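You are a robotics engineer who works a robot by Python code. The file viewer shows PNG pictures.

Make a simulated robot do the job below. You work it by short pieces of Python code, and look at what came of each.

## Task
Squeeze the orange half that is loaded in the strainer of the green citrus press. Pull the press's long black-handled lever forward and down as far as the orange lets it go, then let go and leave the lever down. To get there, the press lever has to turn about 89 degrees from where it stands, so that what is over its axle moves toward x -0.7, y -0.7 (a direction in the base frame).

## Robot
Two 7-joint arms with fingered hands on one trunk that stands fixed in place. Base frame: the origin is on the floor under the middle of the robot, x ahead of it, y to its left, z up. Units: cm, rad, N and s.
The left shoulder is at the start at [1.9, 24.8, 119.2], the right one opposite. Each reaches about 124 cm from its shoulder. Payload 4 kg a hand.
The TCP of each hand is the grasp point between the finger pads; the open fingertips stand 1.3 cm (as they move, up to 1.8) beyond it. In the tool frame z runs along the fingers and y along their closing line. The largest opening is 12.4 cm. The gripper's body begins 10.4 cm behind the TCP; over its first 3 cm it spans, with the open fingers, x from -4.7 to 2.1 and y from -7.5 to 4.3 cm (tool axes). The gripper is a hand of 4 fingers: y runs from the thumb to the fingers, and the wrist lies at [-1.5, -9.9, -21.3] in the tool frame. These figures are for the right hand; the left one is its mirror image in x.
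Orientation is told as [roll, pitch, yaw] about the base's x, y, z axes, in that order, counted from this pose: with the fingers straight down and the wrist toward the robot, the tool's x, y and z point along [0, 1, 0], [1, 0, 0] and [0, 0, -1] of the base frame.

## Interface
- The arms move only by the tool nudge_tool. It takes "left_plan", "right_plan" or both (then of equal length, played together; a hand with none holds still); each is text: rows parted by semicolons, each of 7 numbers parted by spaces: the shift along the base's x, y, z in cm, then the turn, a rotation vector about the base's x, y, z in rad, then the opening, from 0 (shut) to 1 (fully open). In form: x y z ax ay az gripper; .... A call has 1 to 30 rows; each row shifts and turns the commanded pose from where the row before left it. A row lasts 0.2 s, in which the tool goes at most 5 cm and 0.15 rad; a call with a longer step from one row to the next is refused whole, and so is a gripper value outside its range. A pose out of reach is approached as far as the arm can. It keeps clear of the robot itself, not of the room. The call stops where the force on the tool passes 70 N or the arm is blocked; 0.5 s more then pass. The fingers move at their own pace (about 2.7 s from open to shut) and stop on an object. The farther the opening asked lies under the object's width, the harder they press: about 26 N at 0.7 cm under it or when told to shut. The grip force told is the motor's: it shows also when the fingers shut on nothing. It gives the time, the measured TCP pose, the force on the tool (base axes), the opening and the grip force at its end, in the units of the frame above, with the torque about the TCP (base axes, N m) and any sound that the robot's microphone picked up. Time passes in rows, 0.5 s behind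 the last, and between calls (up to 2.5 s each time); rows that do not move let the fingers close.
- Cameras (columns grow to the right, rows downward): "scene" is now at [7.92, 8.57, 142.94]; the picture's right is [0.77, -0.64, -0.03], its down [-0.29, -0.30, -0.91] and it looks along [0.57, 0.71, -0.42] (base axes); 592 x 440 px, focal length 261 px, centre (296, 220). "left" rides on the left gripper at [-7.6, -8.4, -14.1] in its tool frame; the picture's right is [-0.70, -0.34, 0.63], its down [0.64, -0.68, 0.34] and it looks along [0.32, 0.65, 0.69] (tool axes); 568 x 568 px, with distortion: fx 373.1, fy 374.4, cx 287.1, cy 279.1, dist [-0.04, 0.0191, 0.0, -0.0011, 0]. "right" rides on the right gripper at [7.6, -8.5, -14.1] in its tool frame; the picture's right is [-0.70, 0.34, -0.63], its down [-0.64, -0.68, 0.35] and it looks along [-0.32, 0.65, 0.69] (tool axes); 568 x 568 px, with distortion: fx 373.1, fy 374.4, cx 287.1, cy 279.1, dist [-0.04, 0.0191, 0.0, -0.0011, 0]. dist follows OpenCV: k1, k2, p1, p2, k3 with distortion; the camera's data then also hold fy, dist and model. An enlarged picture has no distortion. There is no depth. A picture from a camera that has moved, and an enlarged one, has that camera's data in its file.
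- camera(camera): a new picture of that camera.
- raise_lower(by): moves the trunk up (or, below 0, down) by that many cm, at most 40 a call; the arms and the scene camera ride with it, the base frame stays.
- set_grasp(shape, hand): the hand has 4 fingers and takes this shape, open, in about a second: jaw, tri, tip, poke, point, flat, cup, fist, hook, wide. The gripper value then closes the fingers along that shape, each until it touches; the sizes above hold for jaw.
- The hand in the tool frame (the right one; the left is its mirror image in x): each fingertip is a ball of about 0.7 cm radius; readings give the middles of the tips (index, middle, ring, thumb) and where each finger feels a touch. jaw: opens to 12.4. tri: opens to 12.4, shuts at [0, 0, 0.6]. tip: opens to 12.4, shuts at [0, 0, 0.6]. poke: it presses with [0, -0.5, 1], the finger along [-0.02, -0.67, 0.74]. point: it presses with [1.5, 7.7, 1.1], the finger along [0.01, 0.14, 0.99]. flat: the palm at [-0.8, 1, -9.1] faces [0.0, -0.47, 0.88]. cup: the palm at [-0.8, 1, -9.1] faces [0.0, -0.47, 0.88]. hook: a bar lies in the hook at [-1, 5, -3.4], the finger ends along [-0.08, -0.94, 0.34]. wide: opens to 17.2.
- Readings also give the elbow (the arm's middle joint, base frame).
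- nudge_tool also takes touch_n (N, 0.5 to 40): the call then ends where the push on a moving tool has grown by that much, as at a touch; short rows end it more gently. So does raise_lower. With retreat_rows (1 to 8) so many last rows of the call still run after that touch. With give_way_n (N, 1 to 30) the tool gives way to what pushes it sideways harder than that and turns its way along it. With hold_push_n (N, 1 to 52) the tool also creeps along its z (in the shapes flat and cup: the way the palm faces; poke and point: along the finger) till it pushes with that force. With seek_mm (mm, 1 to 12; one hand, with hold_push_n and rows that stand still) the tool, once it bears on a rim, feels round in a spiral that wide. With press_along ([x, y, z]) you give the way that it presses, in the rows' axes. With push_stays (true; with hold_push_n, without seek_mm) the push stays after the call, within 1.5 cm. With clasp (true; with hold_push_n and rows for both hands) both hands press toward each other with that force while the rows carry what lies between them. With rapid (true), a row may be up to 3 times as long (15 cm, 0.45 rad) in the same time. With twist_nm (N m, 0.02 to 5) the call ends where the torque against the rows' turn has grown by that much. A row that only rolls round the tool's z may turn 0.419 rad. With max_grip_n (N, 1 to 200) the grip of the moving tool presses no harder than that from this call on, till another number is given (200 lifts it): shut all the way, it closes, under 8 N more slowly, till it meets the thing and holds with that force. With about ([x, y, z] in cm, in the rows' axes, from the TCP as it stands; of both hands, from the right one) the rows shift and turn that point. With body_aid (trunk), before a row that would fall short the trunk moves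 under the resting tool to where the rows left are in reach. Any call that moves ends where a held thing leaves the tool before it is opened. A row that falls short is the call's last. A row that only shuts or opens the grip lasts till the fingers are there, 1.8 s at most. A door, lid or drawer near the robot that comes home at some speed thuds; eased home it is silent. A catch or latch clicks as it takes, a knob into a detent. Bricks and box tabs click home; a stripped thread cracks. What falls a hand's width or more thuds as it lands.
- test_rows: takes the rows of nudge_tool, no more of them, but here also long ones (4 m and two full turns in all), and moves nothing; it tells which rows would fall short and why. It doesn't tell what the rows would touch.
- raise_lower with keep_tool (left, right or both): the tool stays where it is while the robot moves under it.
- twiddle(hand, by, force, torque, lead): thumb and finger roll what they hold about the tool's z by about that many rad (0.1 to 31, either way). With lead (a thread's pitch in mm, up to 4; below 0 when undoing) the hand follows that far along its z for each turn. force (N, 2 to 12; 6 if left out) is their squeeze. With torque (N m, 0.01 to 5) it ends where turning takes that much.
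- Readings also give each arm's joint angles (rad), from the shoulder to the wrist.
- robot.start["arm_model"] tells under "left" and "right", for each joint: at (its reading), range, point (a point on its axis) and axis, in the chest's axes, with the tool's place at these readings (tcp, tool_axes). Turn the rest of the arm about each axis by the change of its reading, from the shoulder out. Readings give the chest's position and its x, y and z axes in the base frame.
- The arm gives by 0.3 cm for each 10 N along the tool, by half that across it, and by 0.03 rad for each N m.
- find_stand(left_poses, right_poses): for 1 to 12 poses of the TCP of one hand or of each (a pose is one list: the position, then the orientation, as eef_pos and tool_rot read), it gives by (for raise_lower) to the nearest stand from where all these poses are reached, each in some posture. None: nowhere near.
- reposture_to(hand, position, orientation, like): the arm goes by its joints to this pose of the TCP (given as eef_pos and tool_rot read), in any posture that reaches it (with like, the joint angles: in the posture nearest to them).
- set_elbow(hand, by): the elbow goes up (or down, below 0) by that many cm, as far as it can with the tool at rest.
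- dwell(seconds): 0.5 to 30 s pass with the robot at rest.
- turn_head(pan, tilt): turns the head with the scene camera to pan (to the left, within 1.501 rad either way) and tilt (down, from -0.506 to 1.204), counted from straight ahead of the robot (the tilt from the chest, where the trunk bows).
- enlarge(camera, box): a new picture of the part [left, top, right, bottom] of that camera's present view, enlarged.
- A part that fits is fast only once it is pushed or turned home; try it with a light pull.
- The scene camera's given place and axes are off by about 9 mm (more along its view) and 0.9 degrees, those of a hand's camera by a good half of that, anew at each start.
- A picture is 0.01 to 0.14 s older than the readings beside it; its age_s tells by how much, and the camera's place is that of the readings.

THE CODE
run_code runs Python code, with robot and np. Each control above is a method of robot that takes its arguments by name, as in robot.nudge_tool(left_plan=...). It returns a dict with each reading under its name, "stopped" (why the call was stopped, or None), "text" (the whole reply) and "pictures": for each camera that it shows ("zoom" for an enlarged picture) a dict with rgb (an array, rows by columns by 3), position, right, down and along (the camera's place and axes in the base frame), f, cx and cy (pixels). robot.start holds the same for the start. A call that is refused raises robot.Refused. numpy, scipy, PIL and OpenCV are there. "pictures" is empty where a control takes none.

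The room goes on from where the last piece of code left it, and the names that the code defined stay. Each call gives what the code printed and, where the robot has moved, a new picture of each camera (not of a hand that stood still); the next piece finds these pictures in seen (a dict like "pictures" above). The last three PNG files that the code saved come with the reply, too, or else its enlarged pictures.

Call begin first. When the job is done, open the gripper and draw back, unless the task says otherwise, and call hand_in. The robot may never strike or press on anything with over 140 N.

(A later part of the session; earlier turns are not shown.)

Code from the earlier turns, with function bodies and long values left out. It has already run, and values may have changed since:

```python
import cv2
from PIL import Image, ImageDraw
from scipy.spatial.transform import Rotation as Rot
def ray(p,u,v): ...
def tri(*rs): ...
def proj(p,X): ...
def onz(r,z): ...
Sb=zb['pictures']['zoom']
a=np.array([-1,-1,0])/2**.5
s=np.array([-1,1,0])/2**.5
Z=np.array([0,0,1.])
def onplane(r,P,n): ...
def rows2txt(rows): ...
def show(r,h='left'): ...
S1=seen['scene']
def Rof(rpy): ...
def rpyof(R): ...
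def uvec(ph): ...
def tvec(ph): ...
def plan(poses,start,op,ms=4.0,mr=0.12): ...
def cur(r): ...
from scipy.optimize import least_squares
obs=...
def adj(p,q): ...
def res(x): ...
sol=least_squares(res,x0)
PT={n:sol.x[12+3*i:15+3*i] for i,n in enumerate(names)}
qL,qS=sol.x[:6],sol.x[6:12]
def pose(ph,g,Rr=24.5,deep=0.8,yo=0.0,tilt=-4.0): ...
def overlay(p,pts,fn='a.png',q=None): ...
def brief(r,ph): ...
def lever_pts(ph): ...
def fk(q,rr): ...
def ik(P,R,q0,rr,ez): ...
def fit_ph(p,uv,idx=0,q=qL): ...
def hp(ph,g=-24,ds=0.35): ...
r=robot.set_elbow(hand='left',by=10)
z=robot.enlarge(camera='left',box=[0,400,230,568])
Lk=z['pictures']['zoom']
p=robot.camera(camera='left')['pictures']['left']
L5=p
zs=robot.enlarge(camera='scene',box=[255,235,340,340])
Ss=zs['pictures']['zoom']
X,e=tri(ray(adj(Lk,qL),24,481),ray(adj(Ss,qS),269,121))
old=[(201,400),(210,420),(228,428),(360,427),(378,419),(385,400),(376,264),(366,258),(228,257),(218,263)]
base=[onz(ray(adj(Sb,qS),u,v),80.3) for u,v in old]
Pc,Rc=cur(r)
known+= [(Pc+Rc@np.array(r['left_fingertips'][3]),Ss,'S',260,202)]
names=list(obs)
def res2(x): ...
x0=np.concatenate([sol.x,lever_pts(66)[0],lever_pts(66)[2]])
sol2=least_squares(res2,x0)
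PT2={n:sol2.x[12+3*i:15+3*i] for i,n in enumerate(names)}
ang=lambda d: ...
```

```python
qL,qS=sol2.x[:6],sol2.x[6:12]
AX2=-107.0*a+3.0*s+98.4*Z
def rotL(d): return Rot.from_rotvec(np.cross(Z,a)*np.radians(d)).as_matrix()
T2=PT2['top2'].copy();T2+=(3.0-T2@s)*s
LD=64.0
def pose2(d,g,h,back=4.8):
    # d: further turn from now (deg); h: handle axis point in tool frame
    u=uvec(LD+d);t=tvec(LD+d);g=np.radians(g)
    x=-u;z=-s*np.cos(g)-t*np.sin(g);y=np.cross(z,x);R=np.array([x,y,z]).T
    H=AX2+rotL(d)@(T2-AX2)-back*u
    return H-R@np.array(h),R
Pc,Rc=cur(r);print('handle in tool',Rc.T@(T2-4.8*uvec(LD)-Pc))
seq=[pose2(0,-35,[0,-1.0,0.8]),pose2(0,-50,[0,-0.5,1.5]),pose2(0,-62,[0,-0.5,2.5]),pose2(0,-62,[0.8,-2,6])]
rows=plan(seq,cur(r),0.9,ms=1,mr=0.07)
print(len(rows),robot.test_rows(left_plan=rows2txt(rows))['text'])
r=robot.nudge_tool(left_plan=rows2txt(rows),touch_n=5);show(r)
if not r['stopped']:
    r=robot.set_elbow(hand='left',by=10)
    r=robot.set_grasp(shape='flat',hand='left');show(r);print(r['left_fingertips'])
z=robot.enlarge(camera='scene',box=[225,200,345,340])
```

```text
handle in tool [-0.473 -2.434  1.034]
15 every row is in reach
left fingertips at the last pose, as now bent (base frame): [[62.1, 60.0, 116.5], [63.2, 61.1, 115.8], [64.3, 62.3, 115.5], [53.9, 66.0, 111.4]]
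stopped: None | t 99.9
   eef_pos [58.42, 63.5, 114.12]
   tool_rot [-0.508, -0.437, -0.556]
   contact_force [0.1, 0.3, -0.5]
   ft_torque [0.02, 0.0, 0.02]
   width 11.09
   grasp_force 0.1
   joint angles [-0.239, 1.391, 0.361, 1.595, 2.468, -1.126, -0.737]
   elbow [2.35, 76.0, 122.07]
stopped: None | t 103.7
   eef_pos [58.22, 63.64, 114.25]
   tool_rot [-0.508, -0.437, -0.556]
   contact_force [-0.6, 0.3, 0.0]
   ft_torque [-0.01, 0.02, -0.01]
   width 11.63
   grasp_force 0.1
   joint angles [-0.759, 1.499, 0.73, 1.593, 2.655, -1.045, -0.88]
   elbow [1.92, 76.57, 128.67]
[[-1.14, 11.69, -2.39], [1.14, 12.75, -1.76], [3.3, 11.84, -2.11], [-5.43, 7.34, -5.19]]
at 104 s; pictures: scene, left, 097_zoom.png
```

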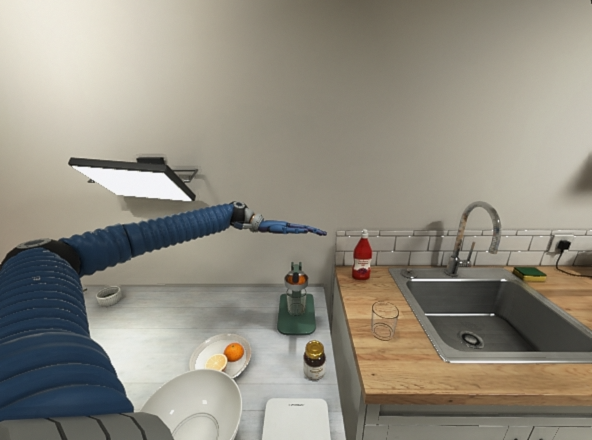

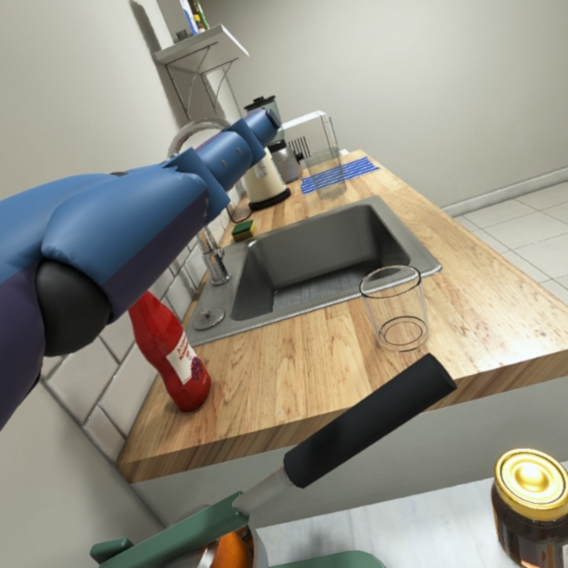

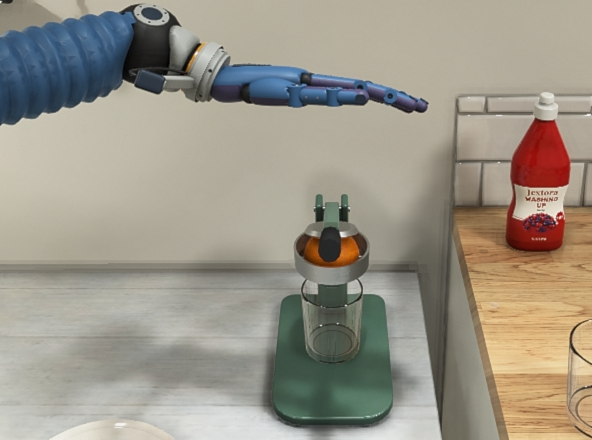

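```python
n_t=np.array([0,-0.47,0.88]);f_t=np.array([0,0.88,0.47]);palm=np.array([0.8,1,-9.1])
def ppose(d,gap): return pose2(d,-62,palm+(1.17+gap)*n_t-0.3*f_t,back=4.0)
rows=plan([ppose(0,8),ppose(0,3)],cur(r),1.0,ms=1.2)
print(robot.test_rows(left_plan=rows2txt(rows+plan([ppose(0,0),ppose(10,0)],ppose(0,3),1.0)))['text'])
r=robot.nudge_tool(left_plan=rows2txt(rows),touch_n=4);show(r)
if not r['stopped']:
    rows=plan([ppose(0,-1.0)],cur(r),1.0,ms=0.2)
    r=robot.nudge_tool(left_plan=rows2txt(rows),touch_n=4);show(r)
Pc,Rc=cur(r);h=Rc.T@(T2-4*uvec(LD)-Pc)-palm;print('gap',h@n_t-1.17,h@f_t,r.get('left_touch'))
z=robot.enlarge(camera='scene',box=[245,230,345,340])
```

```text
every row is in reach
left fingertips at the last pose, as now bent (base frame): [[63.8, 49.5, 104.8], [66.2, 50.2, 104.0], [66.9, 52.4, 103.4], [57.5, 50.4, 106.4]]
stopped: None | t 109.1
   eef_pos [57.62, 56.36, 104.69]
   tool_rot [-0.508, -0.437, -0.556]
   contact_force [0.2, -0.3, 0.4]
   ft_torque [0.02, -0.01, 0.01]
   width 0.0
   grasp_force 0.0
   joint angles [-0.799, 1.517, 0.562, 1.721, 2.749, -0.833, -1.042]
   elbow [2.29, 76.85, 128.73]
stopped: stopped in row 20 (left hand): the force on the tool changed by as much as was asked; the commanded pose now lies on the row's line, as far along as the tool got | t 113.5
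   eef_pos [56.62, 55.66, 101.58]
   tool_rot [-0.511, -0.434, -0.558]
   contact_force [2.0, 1.0, 3.1]
   ft_torque [-0.05, 0.16, -0.1]
   width 0.0
   grasp_force 0.0
   joint angles [-0.749, 1.511, 0.461, 1.733, 2.77, -0.806, -1.093]
   elbow [2.36, 76.8, 127.88]
gap -0.4556345217466514 -0.30617353002093767 [None, None, None, [-2.5, 0.47, -8.46]]
at 114 s; pictures: scene, left, 102_zoom.png
```

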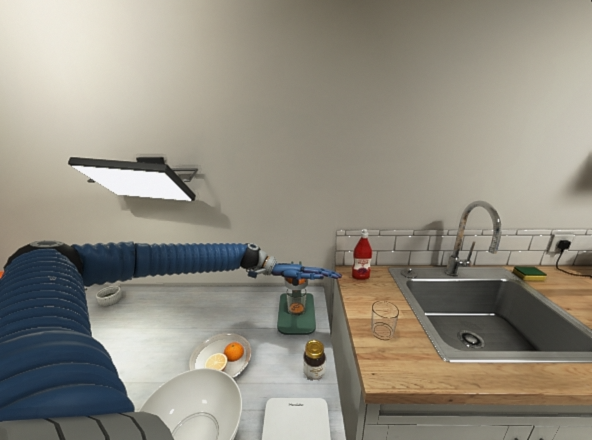

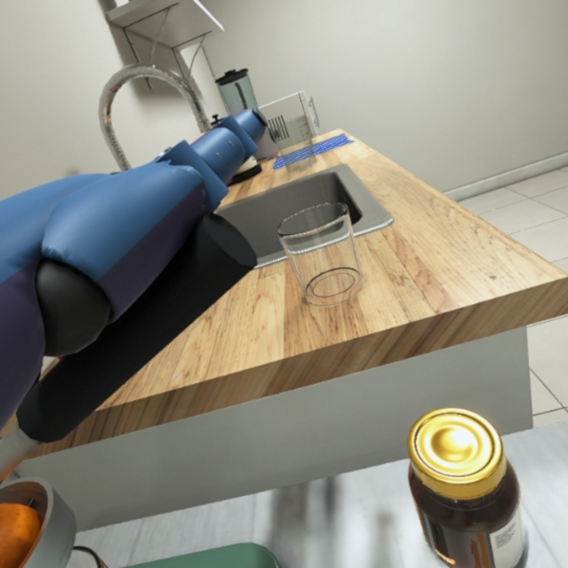

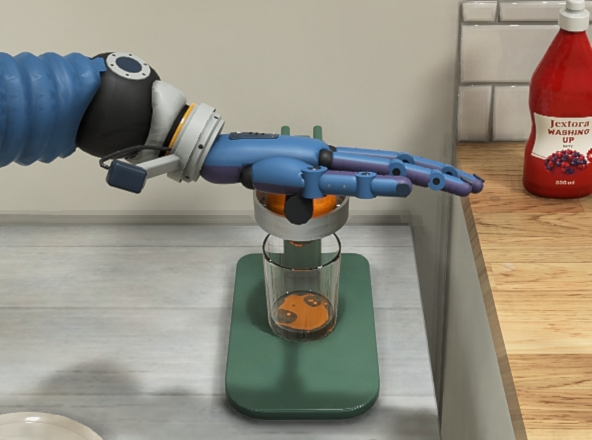

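```python
def rd(r,d):
    F=np.array(r.get('left_mean force',r['left_contact_force']))
    Pc,Rc=cur(r)
    print(f"d {d:.1f} stop {r['stopped']} Ft {F@tvec(LD+d):.1f} Fr {F@uvec(LD+d):.1f} Fa {F@a:.1f} Fz {F[2]:.1f} Fs {F@s:.1f} T {r['left_ft_torque']} pos {Pc} touch {r.get('left_touch')} th {r['left_fingertips'][3]}")
    return F
prev=ppose(0,-0.45);d=0
def step(dd,touch=25,extra=np.zeros(3)):
    global prev,d,r
    nx=ppose(d+dd,-0.45)
    rows=plan([nx],prev,1.0,ms=0.15)
    for row in rows:
        for i in range(3): row[i]+=extra[i]/len(rows)
    r=robot.nudge_tool(left_plan=rows2txt(rows+[[0]*6+[1.0]]*3),touch_n=touch)
    prev=nx;d+=dd
    return rd(r,d)
for i in range(5):
    F=step(1.0)
    if r['stopped'] or np.linalg.norm(F)>25:break
z=robot.enlarge(camera='scene',box=[245,230,345,340])
```

```text
d 1.0 stop None Ft -4.9 Fr 0.6 Fa -1.6 Fz 4.7 Fs -0.2 T [0.13, 0.09, -0.04] pos [ 56.63  55.55 101.22] touch [None, None, None, [-1.98, 0.49, -8.5]] th [-4.85, 7.82, -5.31]
d 2.0 stop None Ft -7.0 Fr -0.3 Fa -3.1 Fz 6.3 Fs -0.6 T [-0.05, 0.43, -0.16] pos [ 56.65  55.58 101.02] touch [None, None, None, [-2.36, 0.38, -8.56]] th [-4.98, 7.71, -5.37]
d 3.0 stop None Ft -10.3 Fr 1.1 Fa -3.0 Fz 9.9 Fs -0.3 T [0.09, 0.39, -0.16] pos [ 56.61  55.58 100.35] touch [None, None, None, [-1.97, 0.45, -8.63]] th [-4.74, 7.82, -5.5]
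d 4.0 stop None Ft -13.1 Fr 0.7 Fa -4.2 Fz 12.4 Fs -0.3 T [0.07, 0.65, -0.23] pos [56.8  55.79 99.97] touch [None, None, None, [-2.2, 0.49, -8.57]] th [-4.75, 7.82, -5.32]
d 5.0 stop None Ft -15.6 Fr 0.2 Fa -5.4 Fz 14.6 Fs -0.8 T [0.0, 0.91, -0.34] pos [56.68 55.66 99.78] touch [None, None, None, [-2.32, 0.46, -8.51]] th [-4.51, 7.79, -5.38]
at 124 s; pictures: scene, left, 109_zoom.png
```

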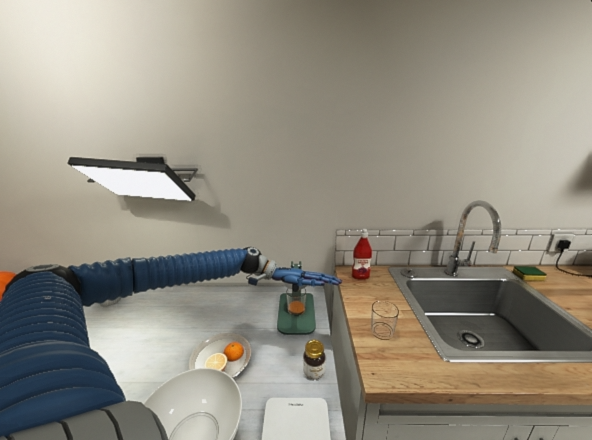

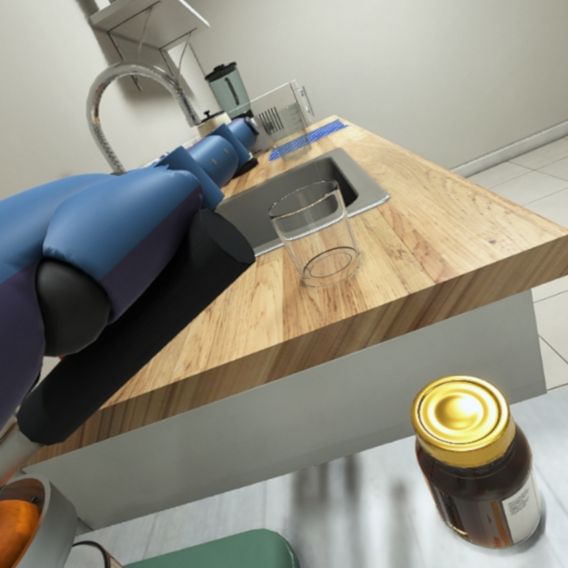

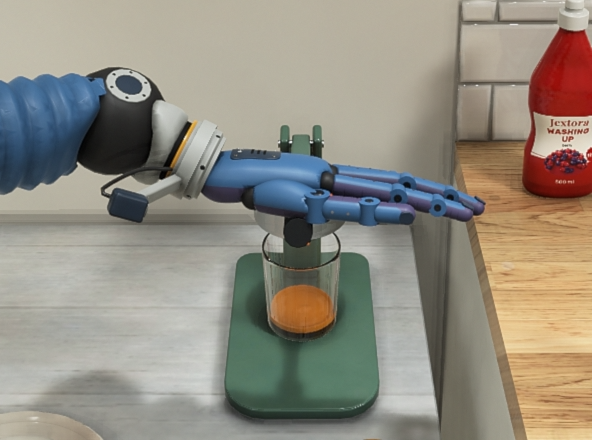

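```python
def ang_now(r):
    Pc,Rc=cur(r);X=Pc+Rc@np.array([-2.3,0.47,-8.5]);return ang(X-AX2)
print(ang_now(r))
for i in range(4):
    F=step(1.0);print('   contact angle',round(ang_now(r),2))
    if r['stopped'] or np.linalg.norm(F)>30:break
z=robot.enlarge(camera='scene',box=[245,230,345,340])
```

```text
70.54826896993164
d 6.0 stop None Ft -18.5 Fr -0.5 Fa -6.8 Fz 17.2 Fs 0.0 T [0.23, 0.54, -0.19] pos [56.53 55.57 99.51] touch [None, None, None, [-1.92, 0.62, -8.59]] th [-4.45, 7.9, -5.37]
   contact angle 71.3
d 7.0 stop None Ft -21.9 Fr -2.7 Fa -9.7 Fz 19.8 Fs -2.7 T [0.15, 1.16, -0.35] pos [56.62 55.74 99.11] touch [None, None, None, [-2.39, 0.49, -8.64]] th [-4.7, 7.72, -5.3]
   contact angle 71.94
d 8.0 stop None Ft -25.3 Fr -0.4 Fa -8.2 Fz 23.9 Fs -1.6 T [0.2, 1.31, -0.38] pos [56.59 55.65 98.86] touch [None, None, None, [-2.24, 0.6, -8.66]] th [-4.25, 7.99, -5.39]
   contact angle 72.51
d 9.0 stop None Ft -29.3 Fr 0.4 Fa -8.2 Fz 28.1 Fs -1.1 T [0.25, 1.25, -0.36] pos [56.59 55.63 98.49] touch [None, None, None, [-2.08, 0.56, -8.65]] th [-4.18, 8.01, -5.43]
   contact angle 73.34
at 132 s; pictures: scene, left, 115_zoom.png
```

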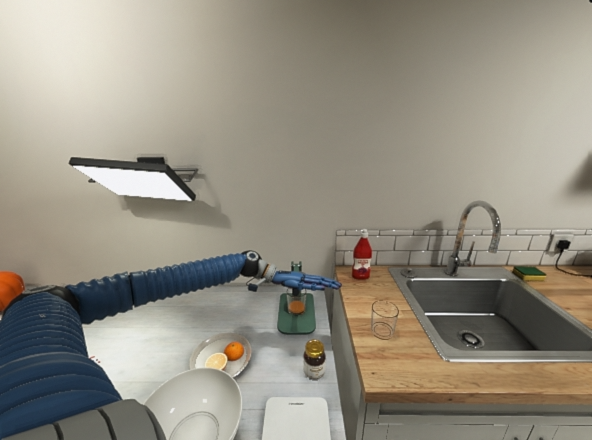

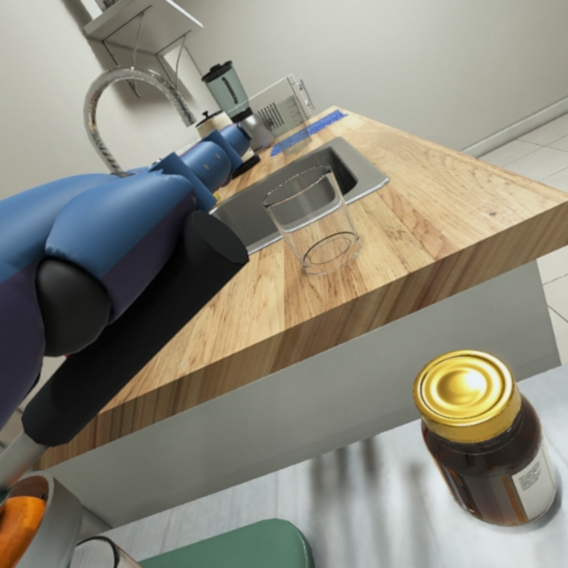

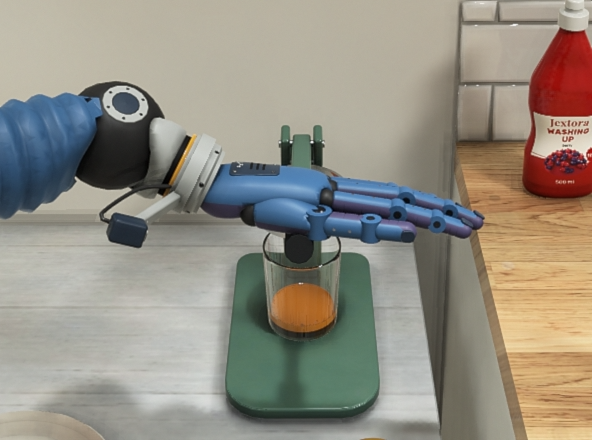

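```python
Sz=z['pictures']['zoom']
def top_at(turn): 
    t0=PT2['top'].copy();t0+=(3.0-t0@s)*s
    return AX2+rotL(turn)@(t0-AX2)
def fit_turn(p,uv,q):
    pp=adj(p,q);T=np.arange(60,110,0.05)
    e=[np.linalg.norm(proj(pp,top_at(x))-uv) for x in T];i=int(np.argmin(e));return round(float(T[i]),1),round(float(e[i]),1)
print('rest before',fit_turn(Ss,np.array([289,175]),qS))
for uv in ([298,210],[298,233],[299,248]): print(uv,fit_turn(Sz,np.array(uv),qS))
print('hand cam',fit_turn(seen['left'],np.array([222,237]),qL))
r=robot.dwell(seconds=3);rd(r,d);print(ang_now(r))
z=robot.enlarge(camera='scene',box=[270,255,325,335])
z=robot.enlarge(camera='left',box=[0,420,148,568])
```

```text
rest before (84.1, 3.5)
[298, 210] (86.3, 2.1)
[298, 233] (89.7, 2.1)
[299, 248] (92.0, 3.0)
hand cam (92.2, 7.2)
d 9.0 stop None Ft -29.2 Fr -0.7 Fa -9.2 Fz 27.7 Fs -1.7 T [0.21, 1.32, -0.31] pos [56.63 55.71 98.45] touch [None, None, None, [-2.21, 0.52, -8.61]] th [-4.19, 8.0, -5.41]
73.2683613019028
at 135 s; pictures: scene, 118_zoom.png, 119_zoom.png
```

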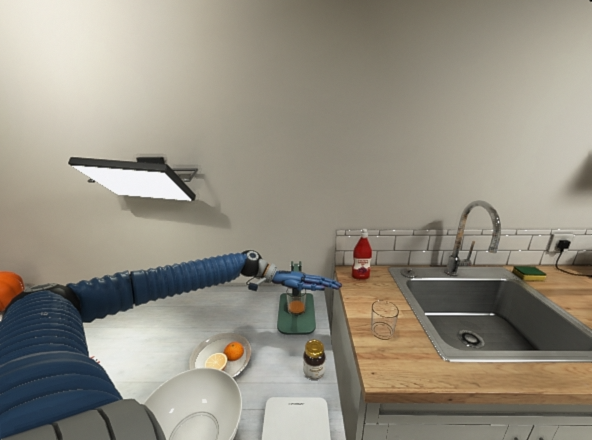

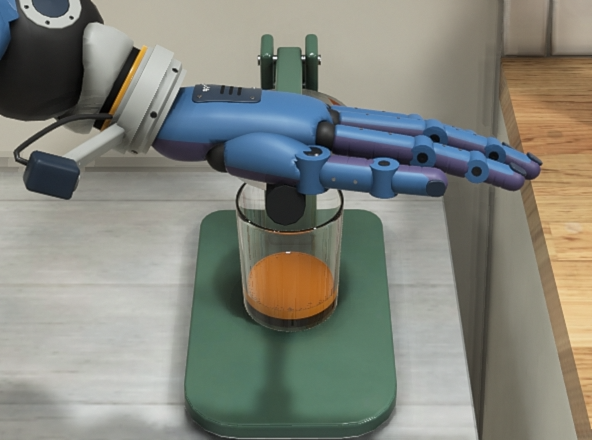

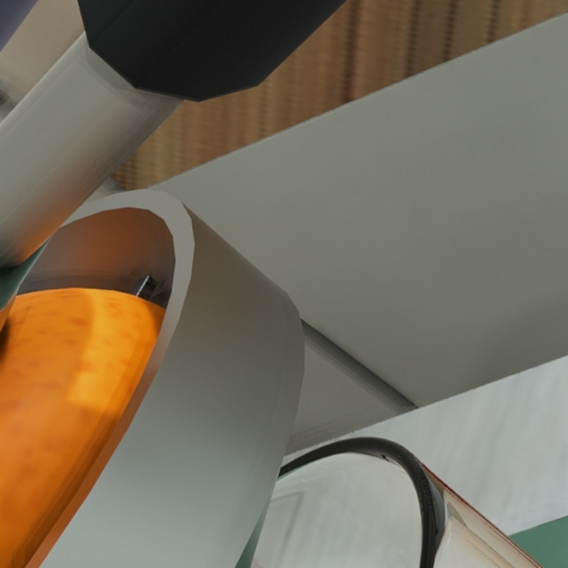

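```python
import glob
def juice(rgb):
    c=rgb[260:345,260:345].astype(int)
    m=(c[...,0]-c[...,2]>80)&(c[...,0]>120)
    col=m[:,36:50].mean(1);ys=np.where(col>0.5)[0]
    return int(m.sum()),ys.min()+260,ys.max()+260
fs=sorted(glob.glob('**/1[01]*_zoom.png',recursive=True));print(fs)
for f in fs:
    if any(k in f for k in('109','115')): print(f,juice(np.array(Image.open(f).convert('RGB'))))
for i in range(2):
    F=step(1.0,touch=14,extra=-0.05*a);print('   contact angle',round(ang_now(r),2))
    z=robot.enlarge(camera='scene',box=[245,230,345,340]);print(juice(z['pictures']['zoom']['rgb']))
    if r['stopped'] or np.linalg.norm(F)>40:break
```

```text
['pics/102_zoom.png', 'pics/109_zoom.png', 'pics/115_zoom.png', 'pics/118_zoom.png', 'pics/119_zoom.png']
pics/109_zoom.png (2290, np.int64(286), np.int64(331))
pics/115_zoom.png (2325, np.int64(285), np.int64(330))
d 10.0 stop None Ft -32.9 Fr 4.5 Fa -4.8 Fz 32.9 Fs 1.6 T [0.42, 1.04, -0.17] pos [56.9  55.86 98.12] touch [None, None, None, [-2.23, 0.55, -8.63]] th [-4.71, 7.76, -5.35]
   contact angle 73.91
(2338, np.int64(284), np.int64(330))
d 11.0 stop None Ft -37.7 Fr 6.8 Fa -3.2 Fz 38.2 Fs -0.3 T [0.69, 0.96, -0.03] pos [56.81 55.97 97.9 ] touch [None, None, None, [-2.12, 0.59, -8.56]] th [-4.35, 7.97, -5.37]
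   contact angle 74.45
(2377, np.int64(284), np.int64(331))
at 139 s; pictures: scene, left, 122_zoom.png, 124_zoom.png
```

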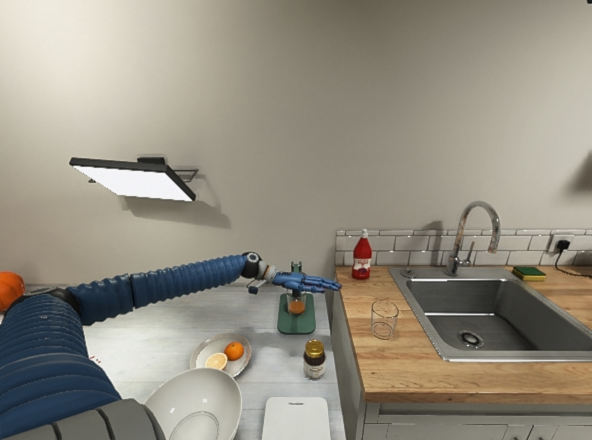

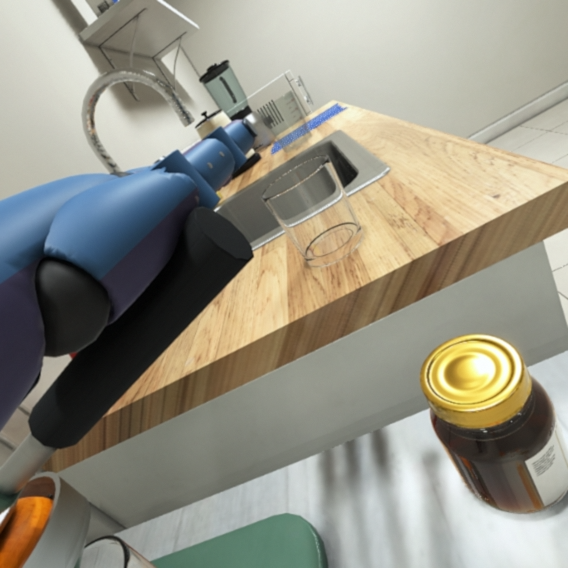

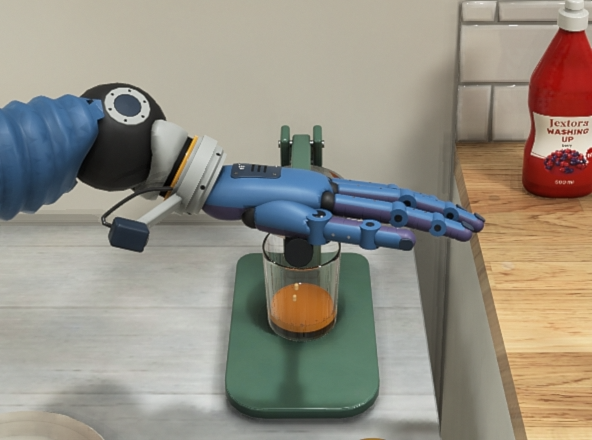

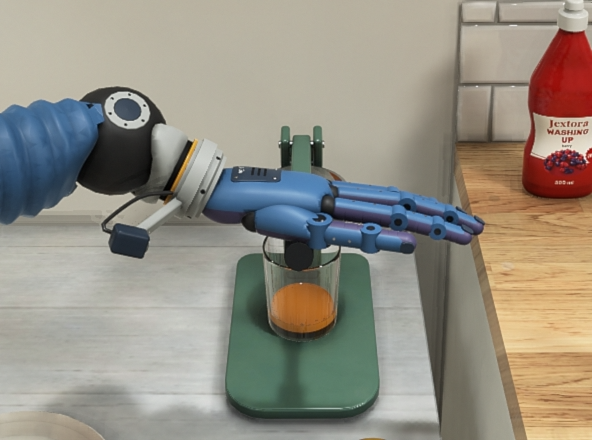

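```python
for i in range(8):
    nx=ppose(d-2,-0.45)
    rows=plan([nx],prev,1.0,ms=0.15)
    if i==0:
        for row in rows:
            for k in range(3): row[k]+=0.1*a[k]/len(rows)
    r=robot.nudge_tool(left_plan=rows2txt(rows+[[0]*6+[1.0]]*3));prev=nx;d-=2
    F=rd(r,d);print('   ',round(ang_now(r),2))
    if np.linalg.norm(F)<0.9 and not r.get('left_touch'):break
z=robot.enlarge(camera='scene',box=[245,230,345,340])
```

```text
d 9.0 stop None Ft -26.8 Fr -6.3 Fa -13.9 Fz 23.8 Fs -2.4 T [0.04, 1.49, -0.49] pos [56.41 55.78 98.41] touch [None, None, None, [-2.11, 0.64, -8.58]] th [-4.09, 7.98, -5.44]
    73.41
d 7.0 stop None Ft -20.0 Fr -5.3 Fa -11.5 Fz 17.2 Fs -2.7 T [0.03, 0.84, -0.27] pos [56.24 55.45 99.01] touch [None, None, None, [-2.37, 0.61, -8.52]] th [-4.81, 7.86, -5.45]
    72.37
d 5.0 stop None Ft -13.0 Fr -1.1 Fa -5.7 Fz 11.7 Fs 0.4 T [-0.07, 0.68, -0.3] pos [56.34 55.4  99.81] touch [None, None, None, [-2.15, 0.56, -8.44]] th [-4.24, 8.05, -5.4]
    70.86
d 3.0 stop None Ft -6.4 Fr 0.5 Fa -2.0 Fz 6.1 Fs 0.6 T [0.16, 0.12, -0.05] pos [ 56.42  55.26 100.54] touch [None, None, None, [-2.01, 0.54, -8.46]] th [-4.38, 7.97, -5.33]
    69.45
d 1.0 stop None Ft -2.7 Fr -0.0 Fa -1.1 Fz 2.4 Fs -0.1 T [0.07, 0.03, 0.01] pos [ 56.44  55.38 101.26] touch [None, None, None, [-2.01, 0.56, -8.38]] th [-4.3, 7.87, -5.24]
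    67.96
d -1.0 stop None Ft 0.2 Fr -0.1 Fa -0.0 Fz -0.2 Fs -0.0 T [0.02, -0.01, -0.02] pos [ 56.38  55.42 102.13] touch None th [-4.73, 7.91, -5.37]
    66.26
at 153 s; pictures: scene, left, 132_zoom.png
```

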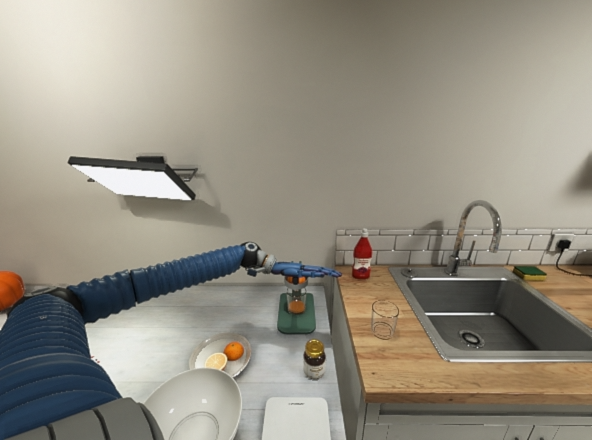

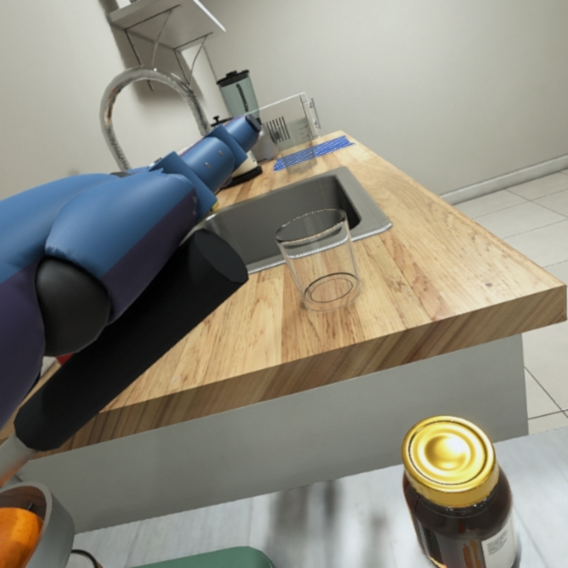

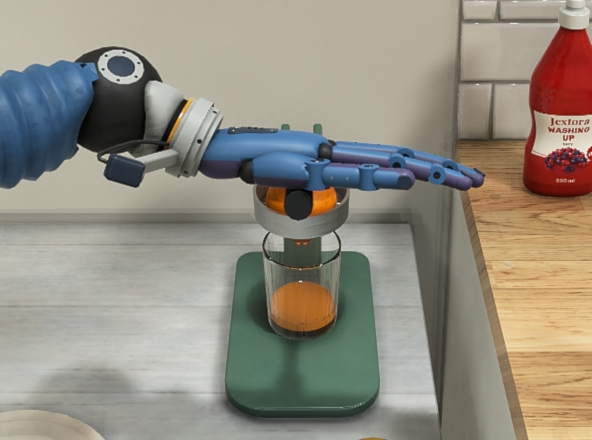

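```python
rows=[list(1.0*Z+0.0*a)+[0,0,0,1]]*4+[list(2.5*Z+0.5*a)+[0,0,0,1]]*7+[list(1.0*Z+1.5*s+1.5*a)+[0,0,0,1]]*6
print(robot.test_rows(left_plan=rows2txt(rows))['text'])
r=robot.nudge_tool(left_plan=rows2txt(rows));show(r)
r=robot.set_grasp(shape='jaw',hand='left');show(r)
r=robot.dwell(seconds=3)
z=robot.enlarge(camera='scene',box=[245,230,345,340]);Sz=z['pictures']['zoom']
z=robot.enlarge(camera='scene',box=[130,220,430,440])
```

```text
every row is in reach
left fingertips at the last pose, as now bent (base frame): [[49.6, 48.1, 137.2], [51.9, 48.7, 136.2], [52.6, 50.8, 135.2], [44.1, 49.5, 139.3]]
stopped: None | t 157.4
   eef_pos [41.47, 52.96, 129.84]
   tool_rot [-0.517, -0.434, -0.552]
   contact_force [0.1, 0.6, -0.5]
   ft_torque [0.0, 0.0, 0.0]
   width 0.0
   grasp_force 0.0
   joint angles [-0.426, 1.152, 1.033, 2.065, 2.243, -1.311, -0.143]
   elbow [-4.83, 73.76, 113.02]
stopped: None | t 158.3
   eef_pos [41.48, 52.98, 129.81]
   tool_rot [-0.518, -0.433, -0.55]
   contact_force [0.0, 0.2, 0.2]
   ft_torque [0.02, -0.02, -0.01]
   width 10.64
   grasp_force 0.0
   joint angles [-0.426, 1.152, 1.033, 2.065, 2.243, -1.311, -0.143]
   elbow [-4.83, 73.76, 113.02]
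at 162 s; pictures: scene, left, 138_zoom.png, 139_zoom.png
```

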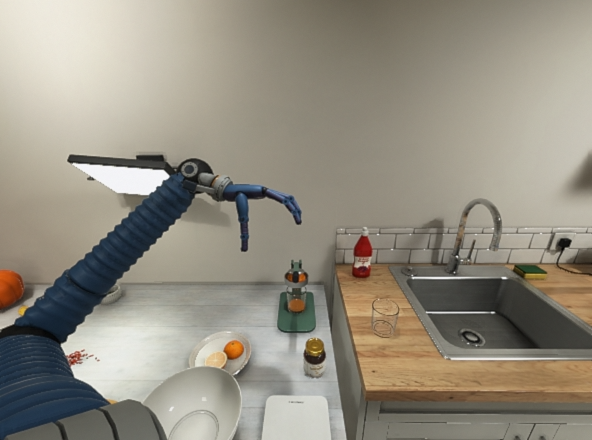

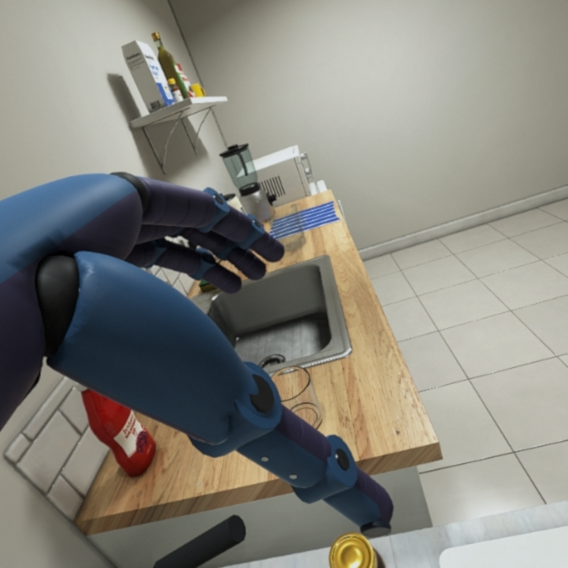

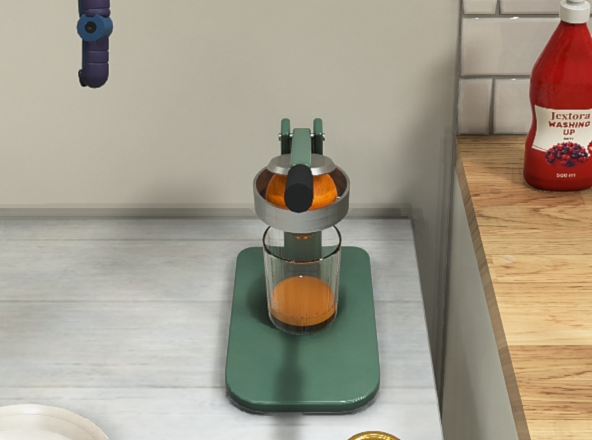

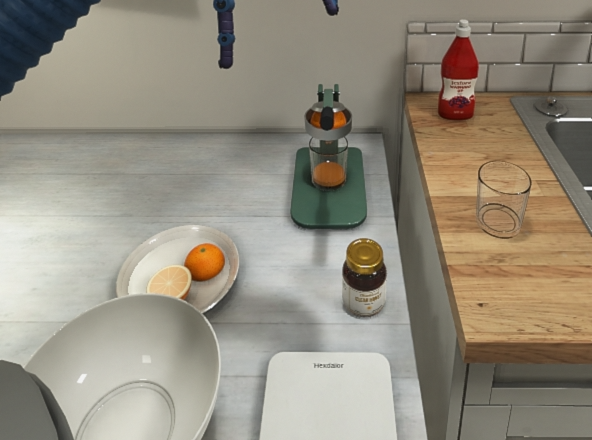

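```python
print('rest turn',fit_turn(Sz,np.array([298.5,197]),qS))
now=robot.camera(camera='scene')['pictures']['scene']
# warp an early picture onto the present view through the table plane
old=adj(S1,qS);nw=adj(now,qS)
src=np.float32([[50,270],[330,270],[350,430],[100,430]])
dst=np.float32([proj(nw,onz(ray(old,*uv),84)) for uv in src])
w=cv2.warpPerspective(S1['rgb'],cv2.getPerspectiveTransform(src,dst),(592,440))
Image.fromarray(np.vstack([w[240:,:440],now['rgb'][240:,:440]])).resize((880,800)).save('a.png')
```

```text
rest turn (85.6, 2.5)
at 164 s; pictures: a.png
```

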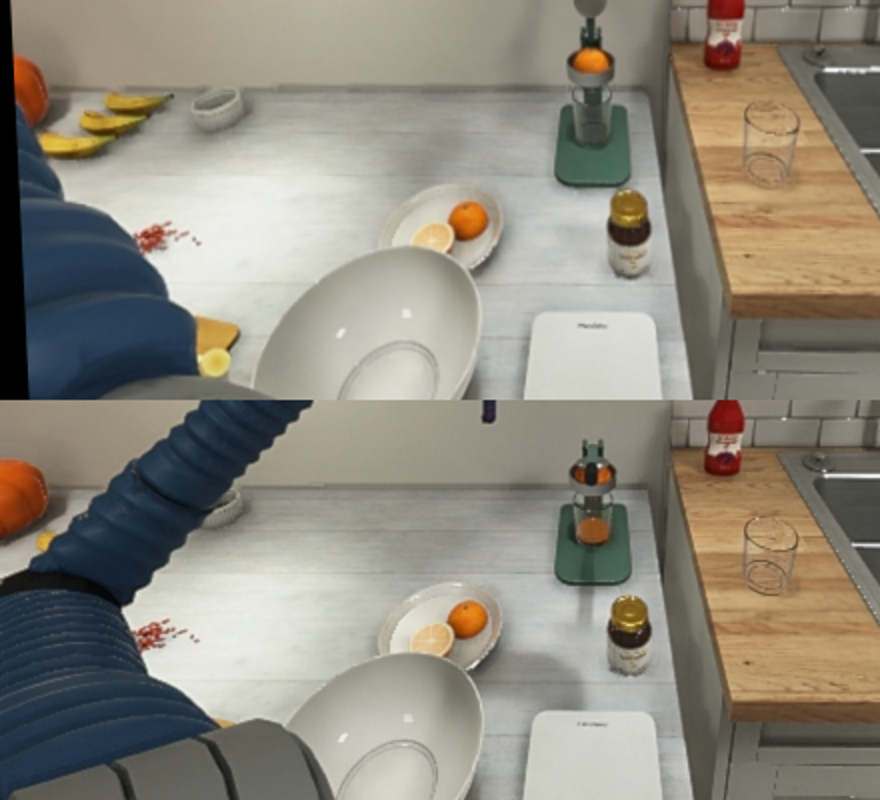

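Request:
hand_in()

```text
Handed in.
```

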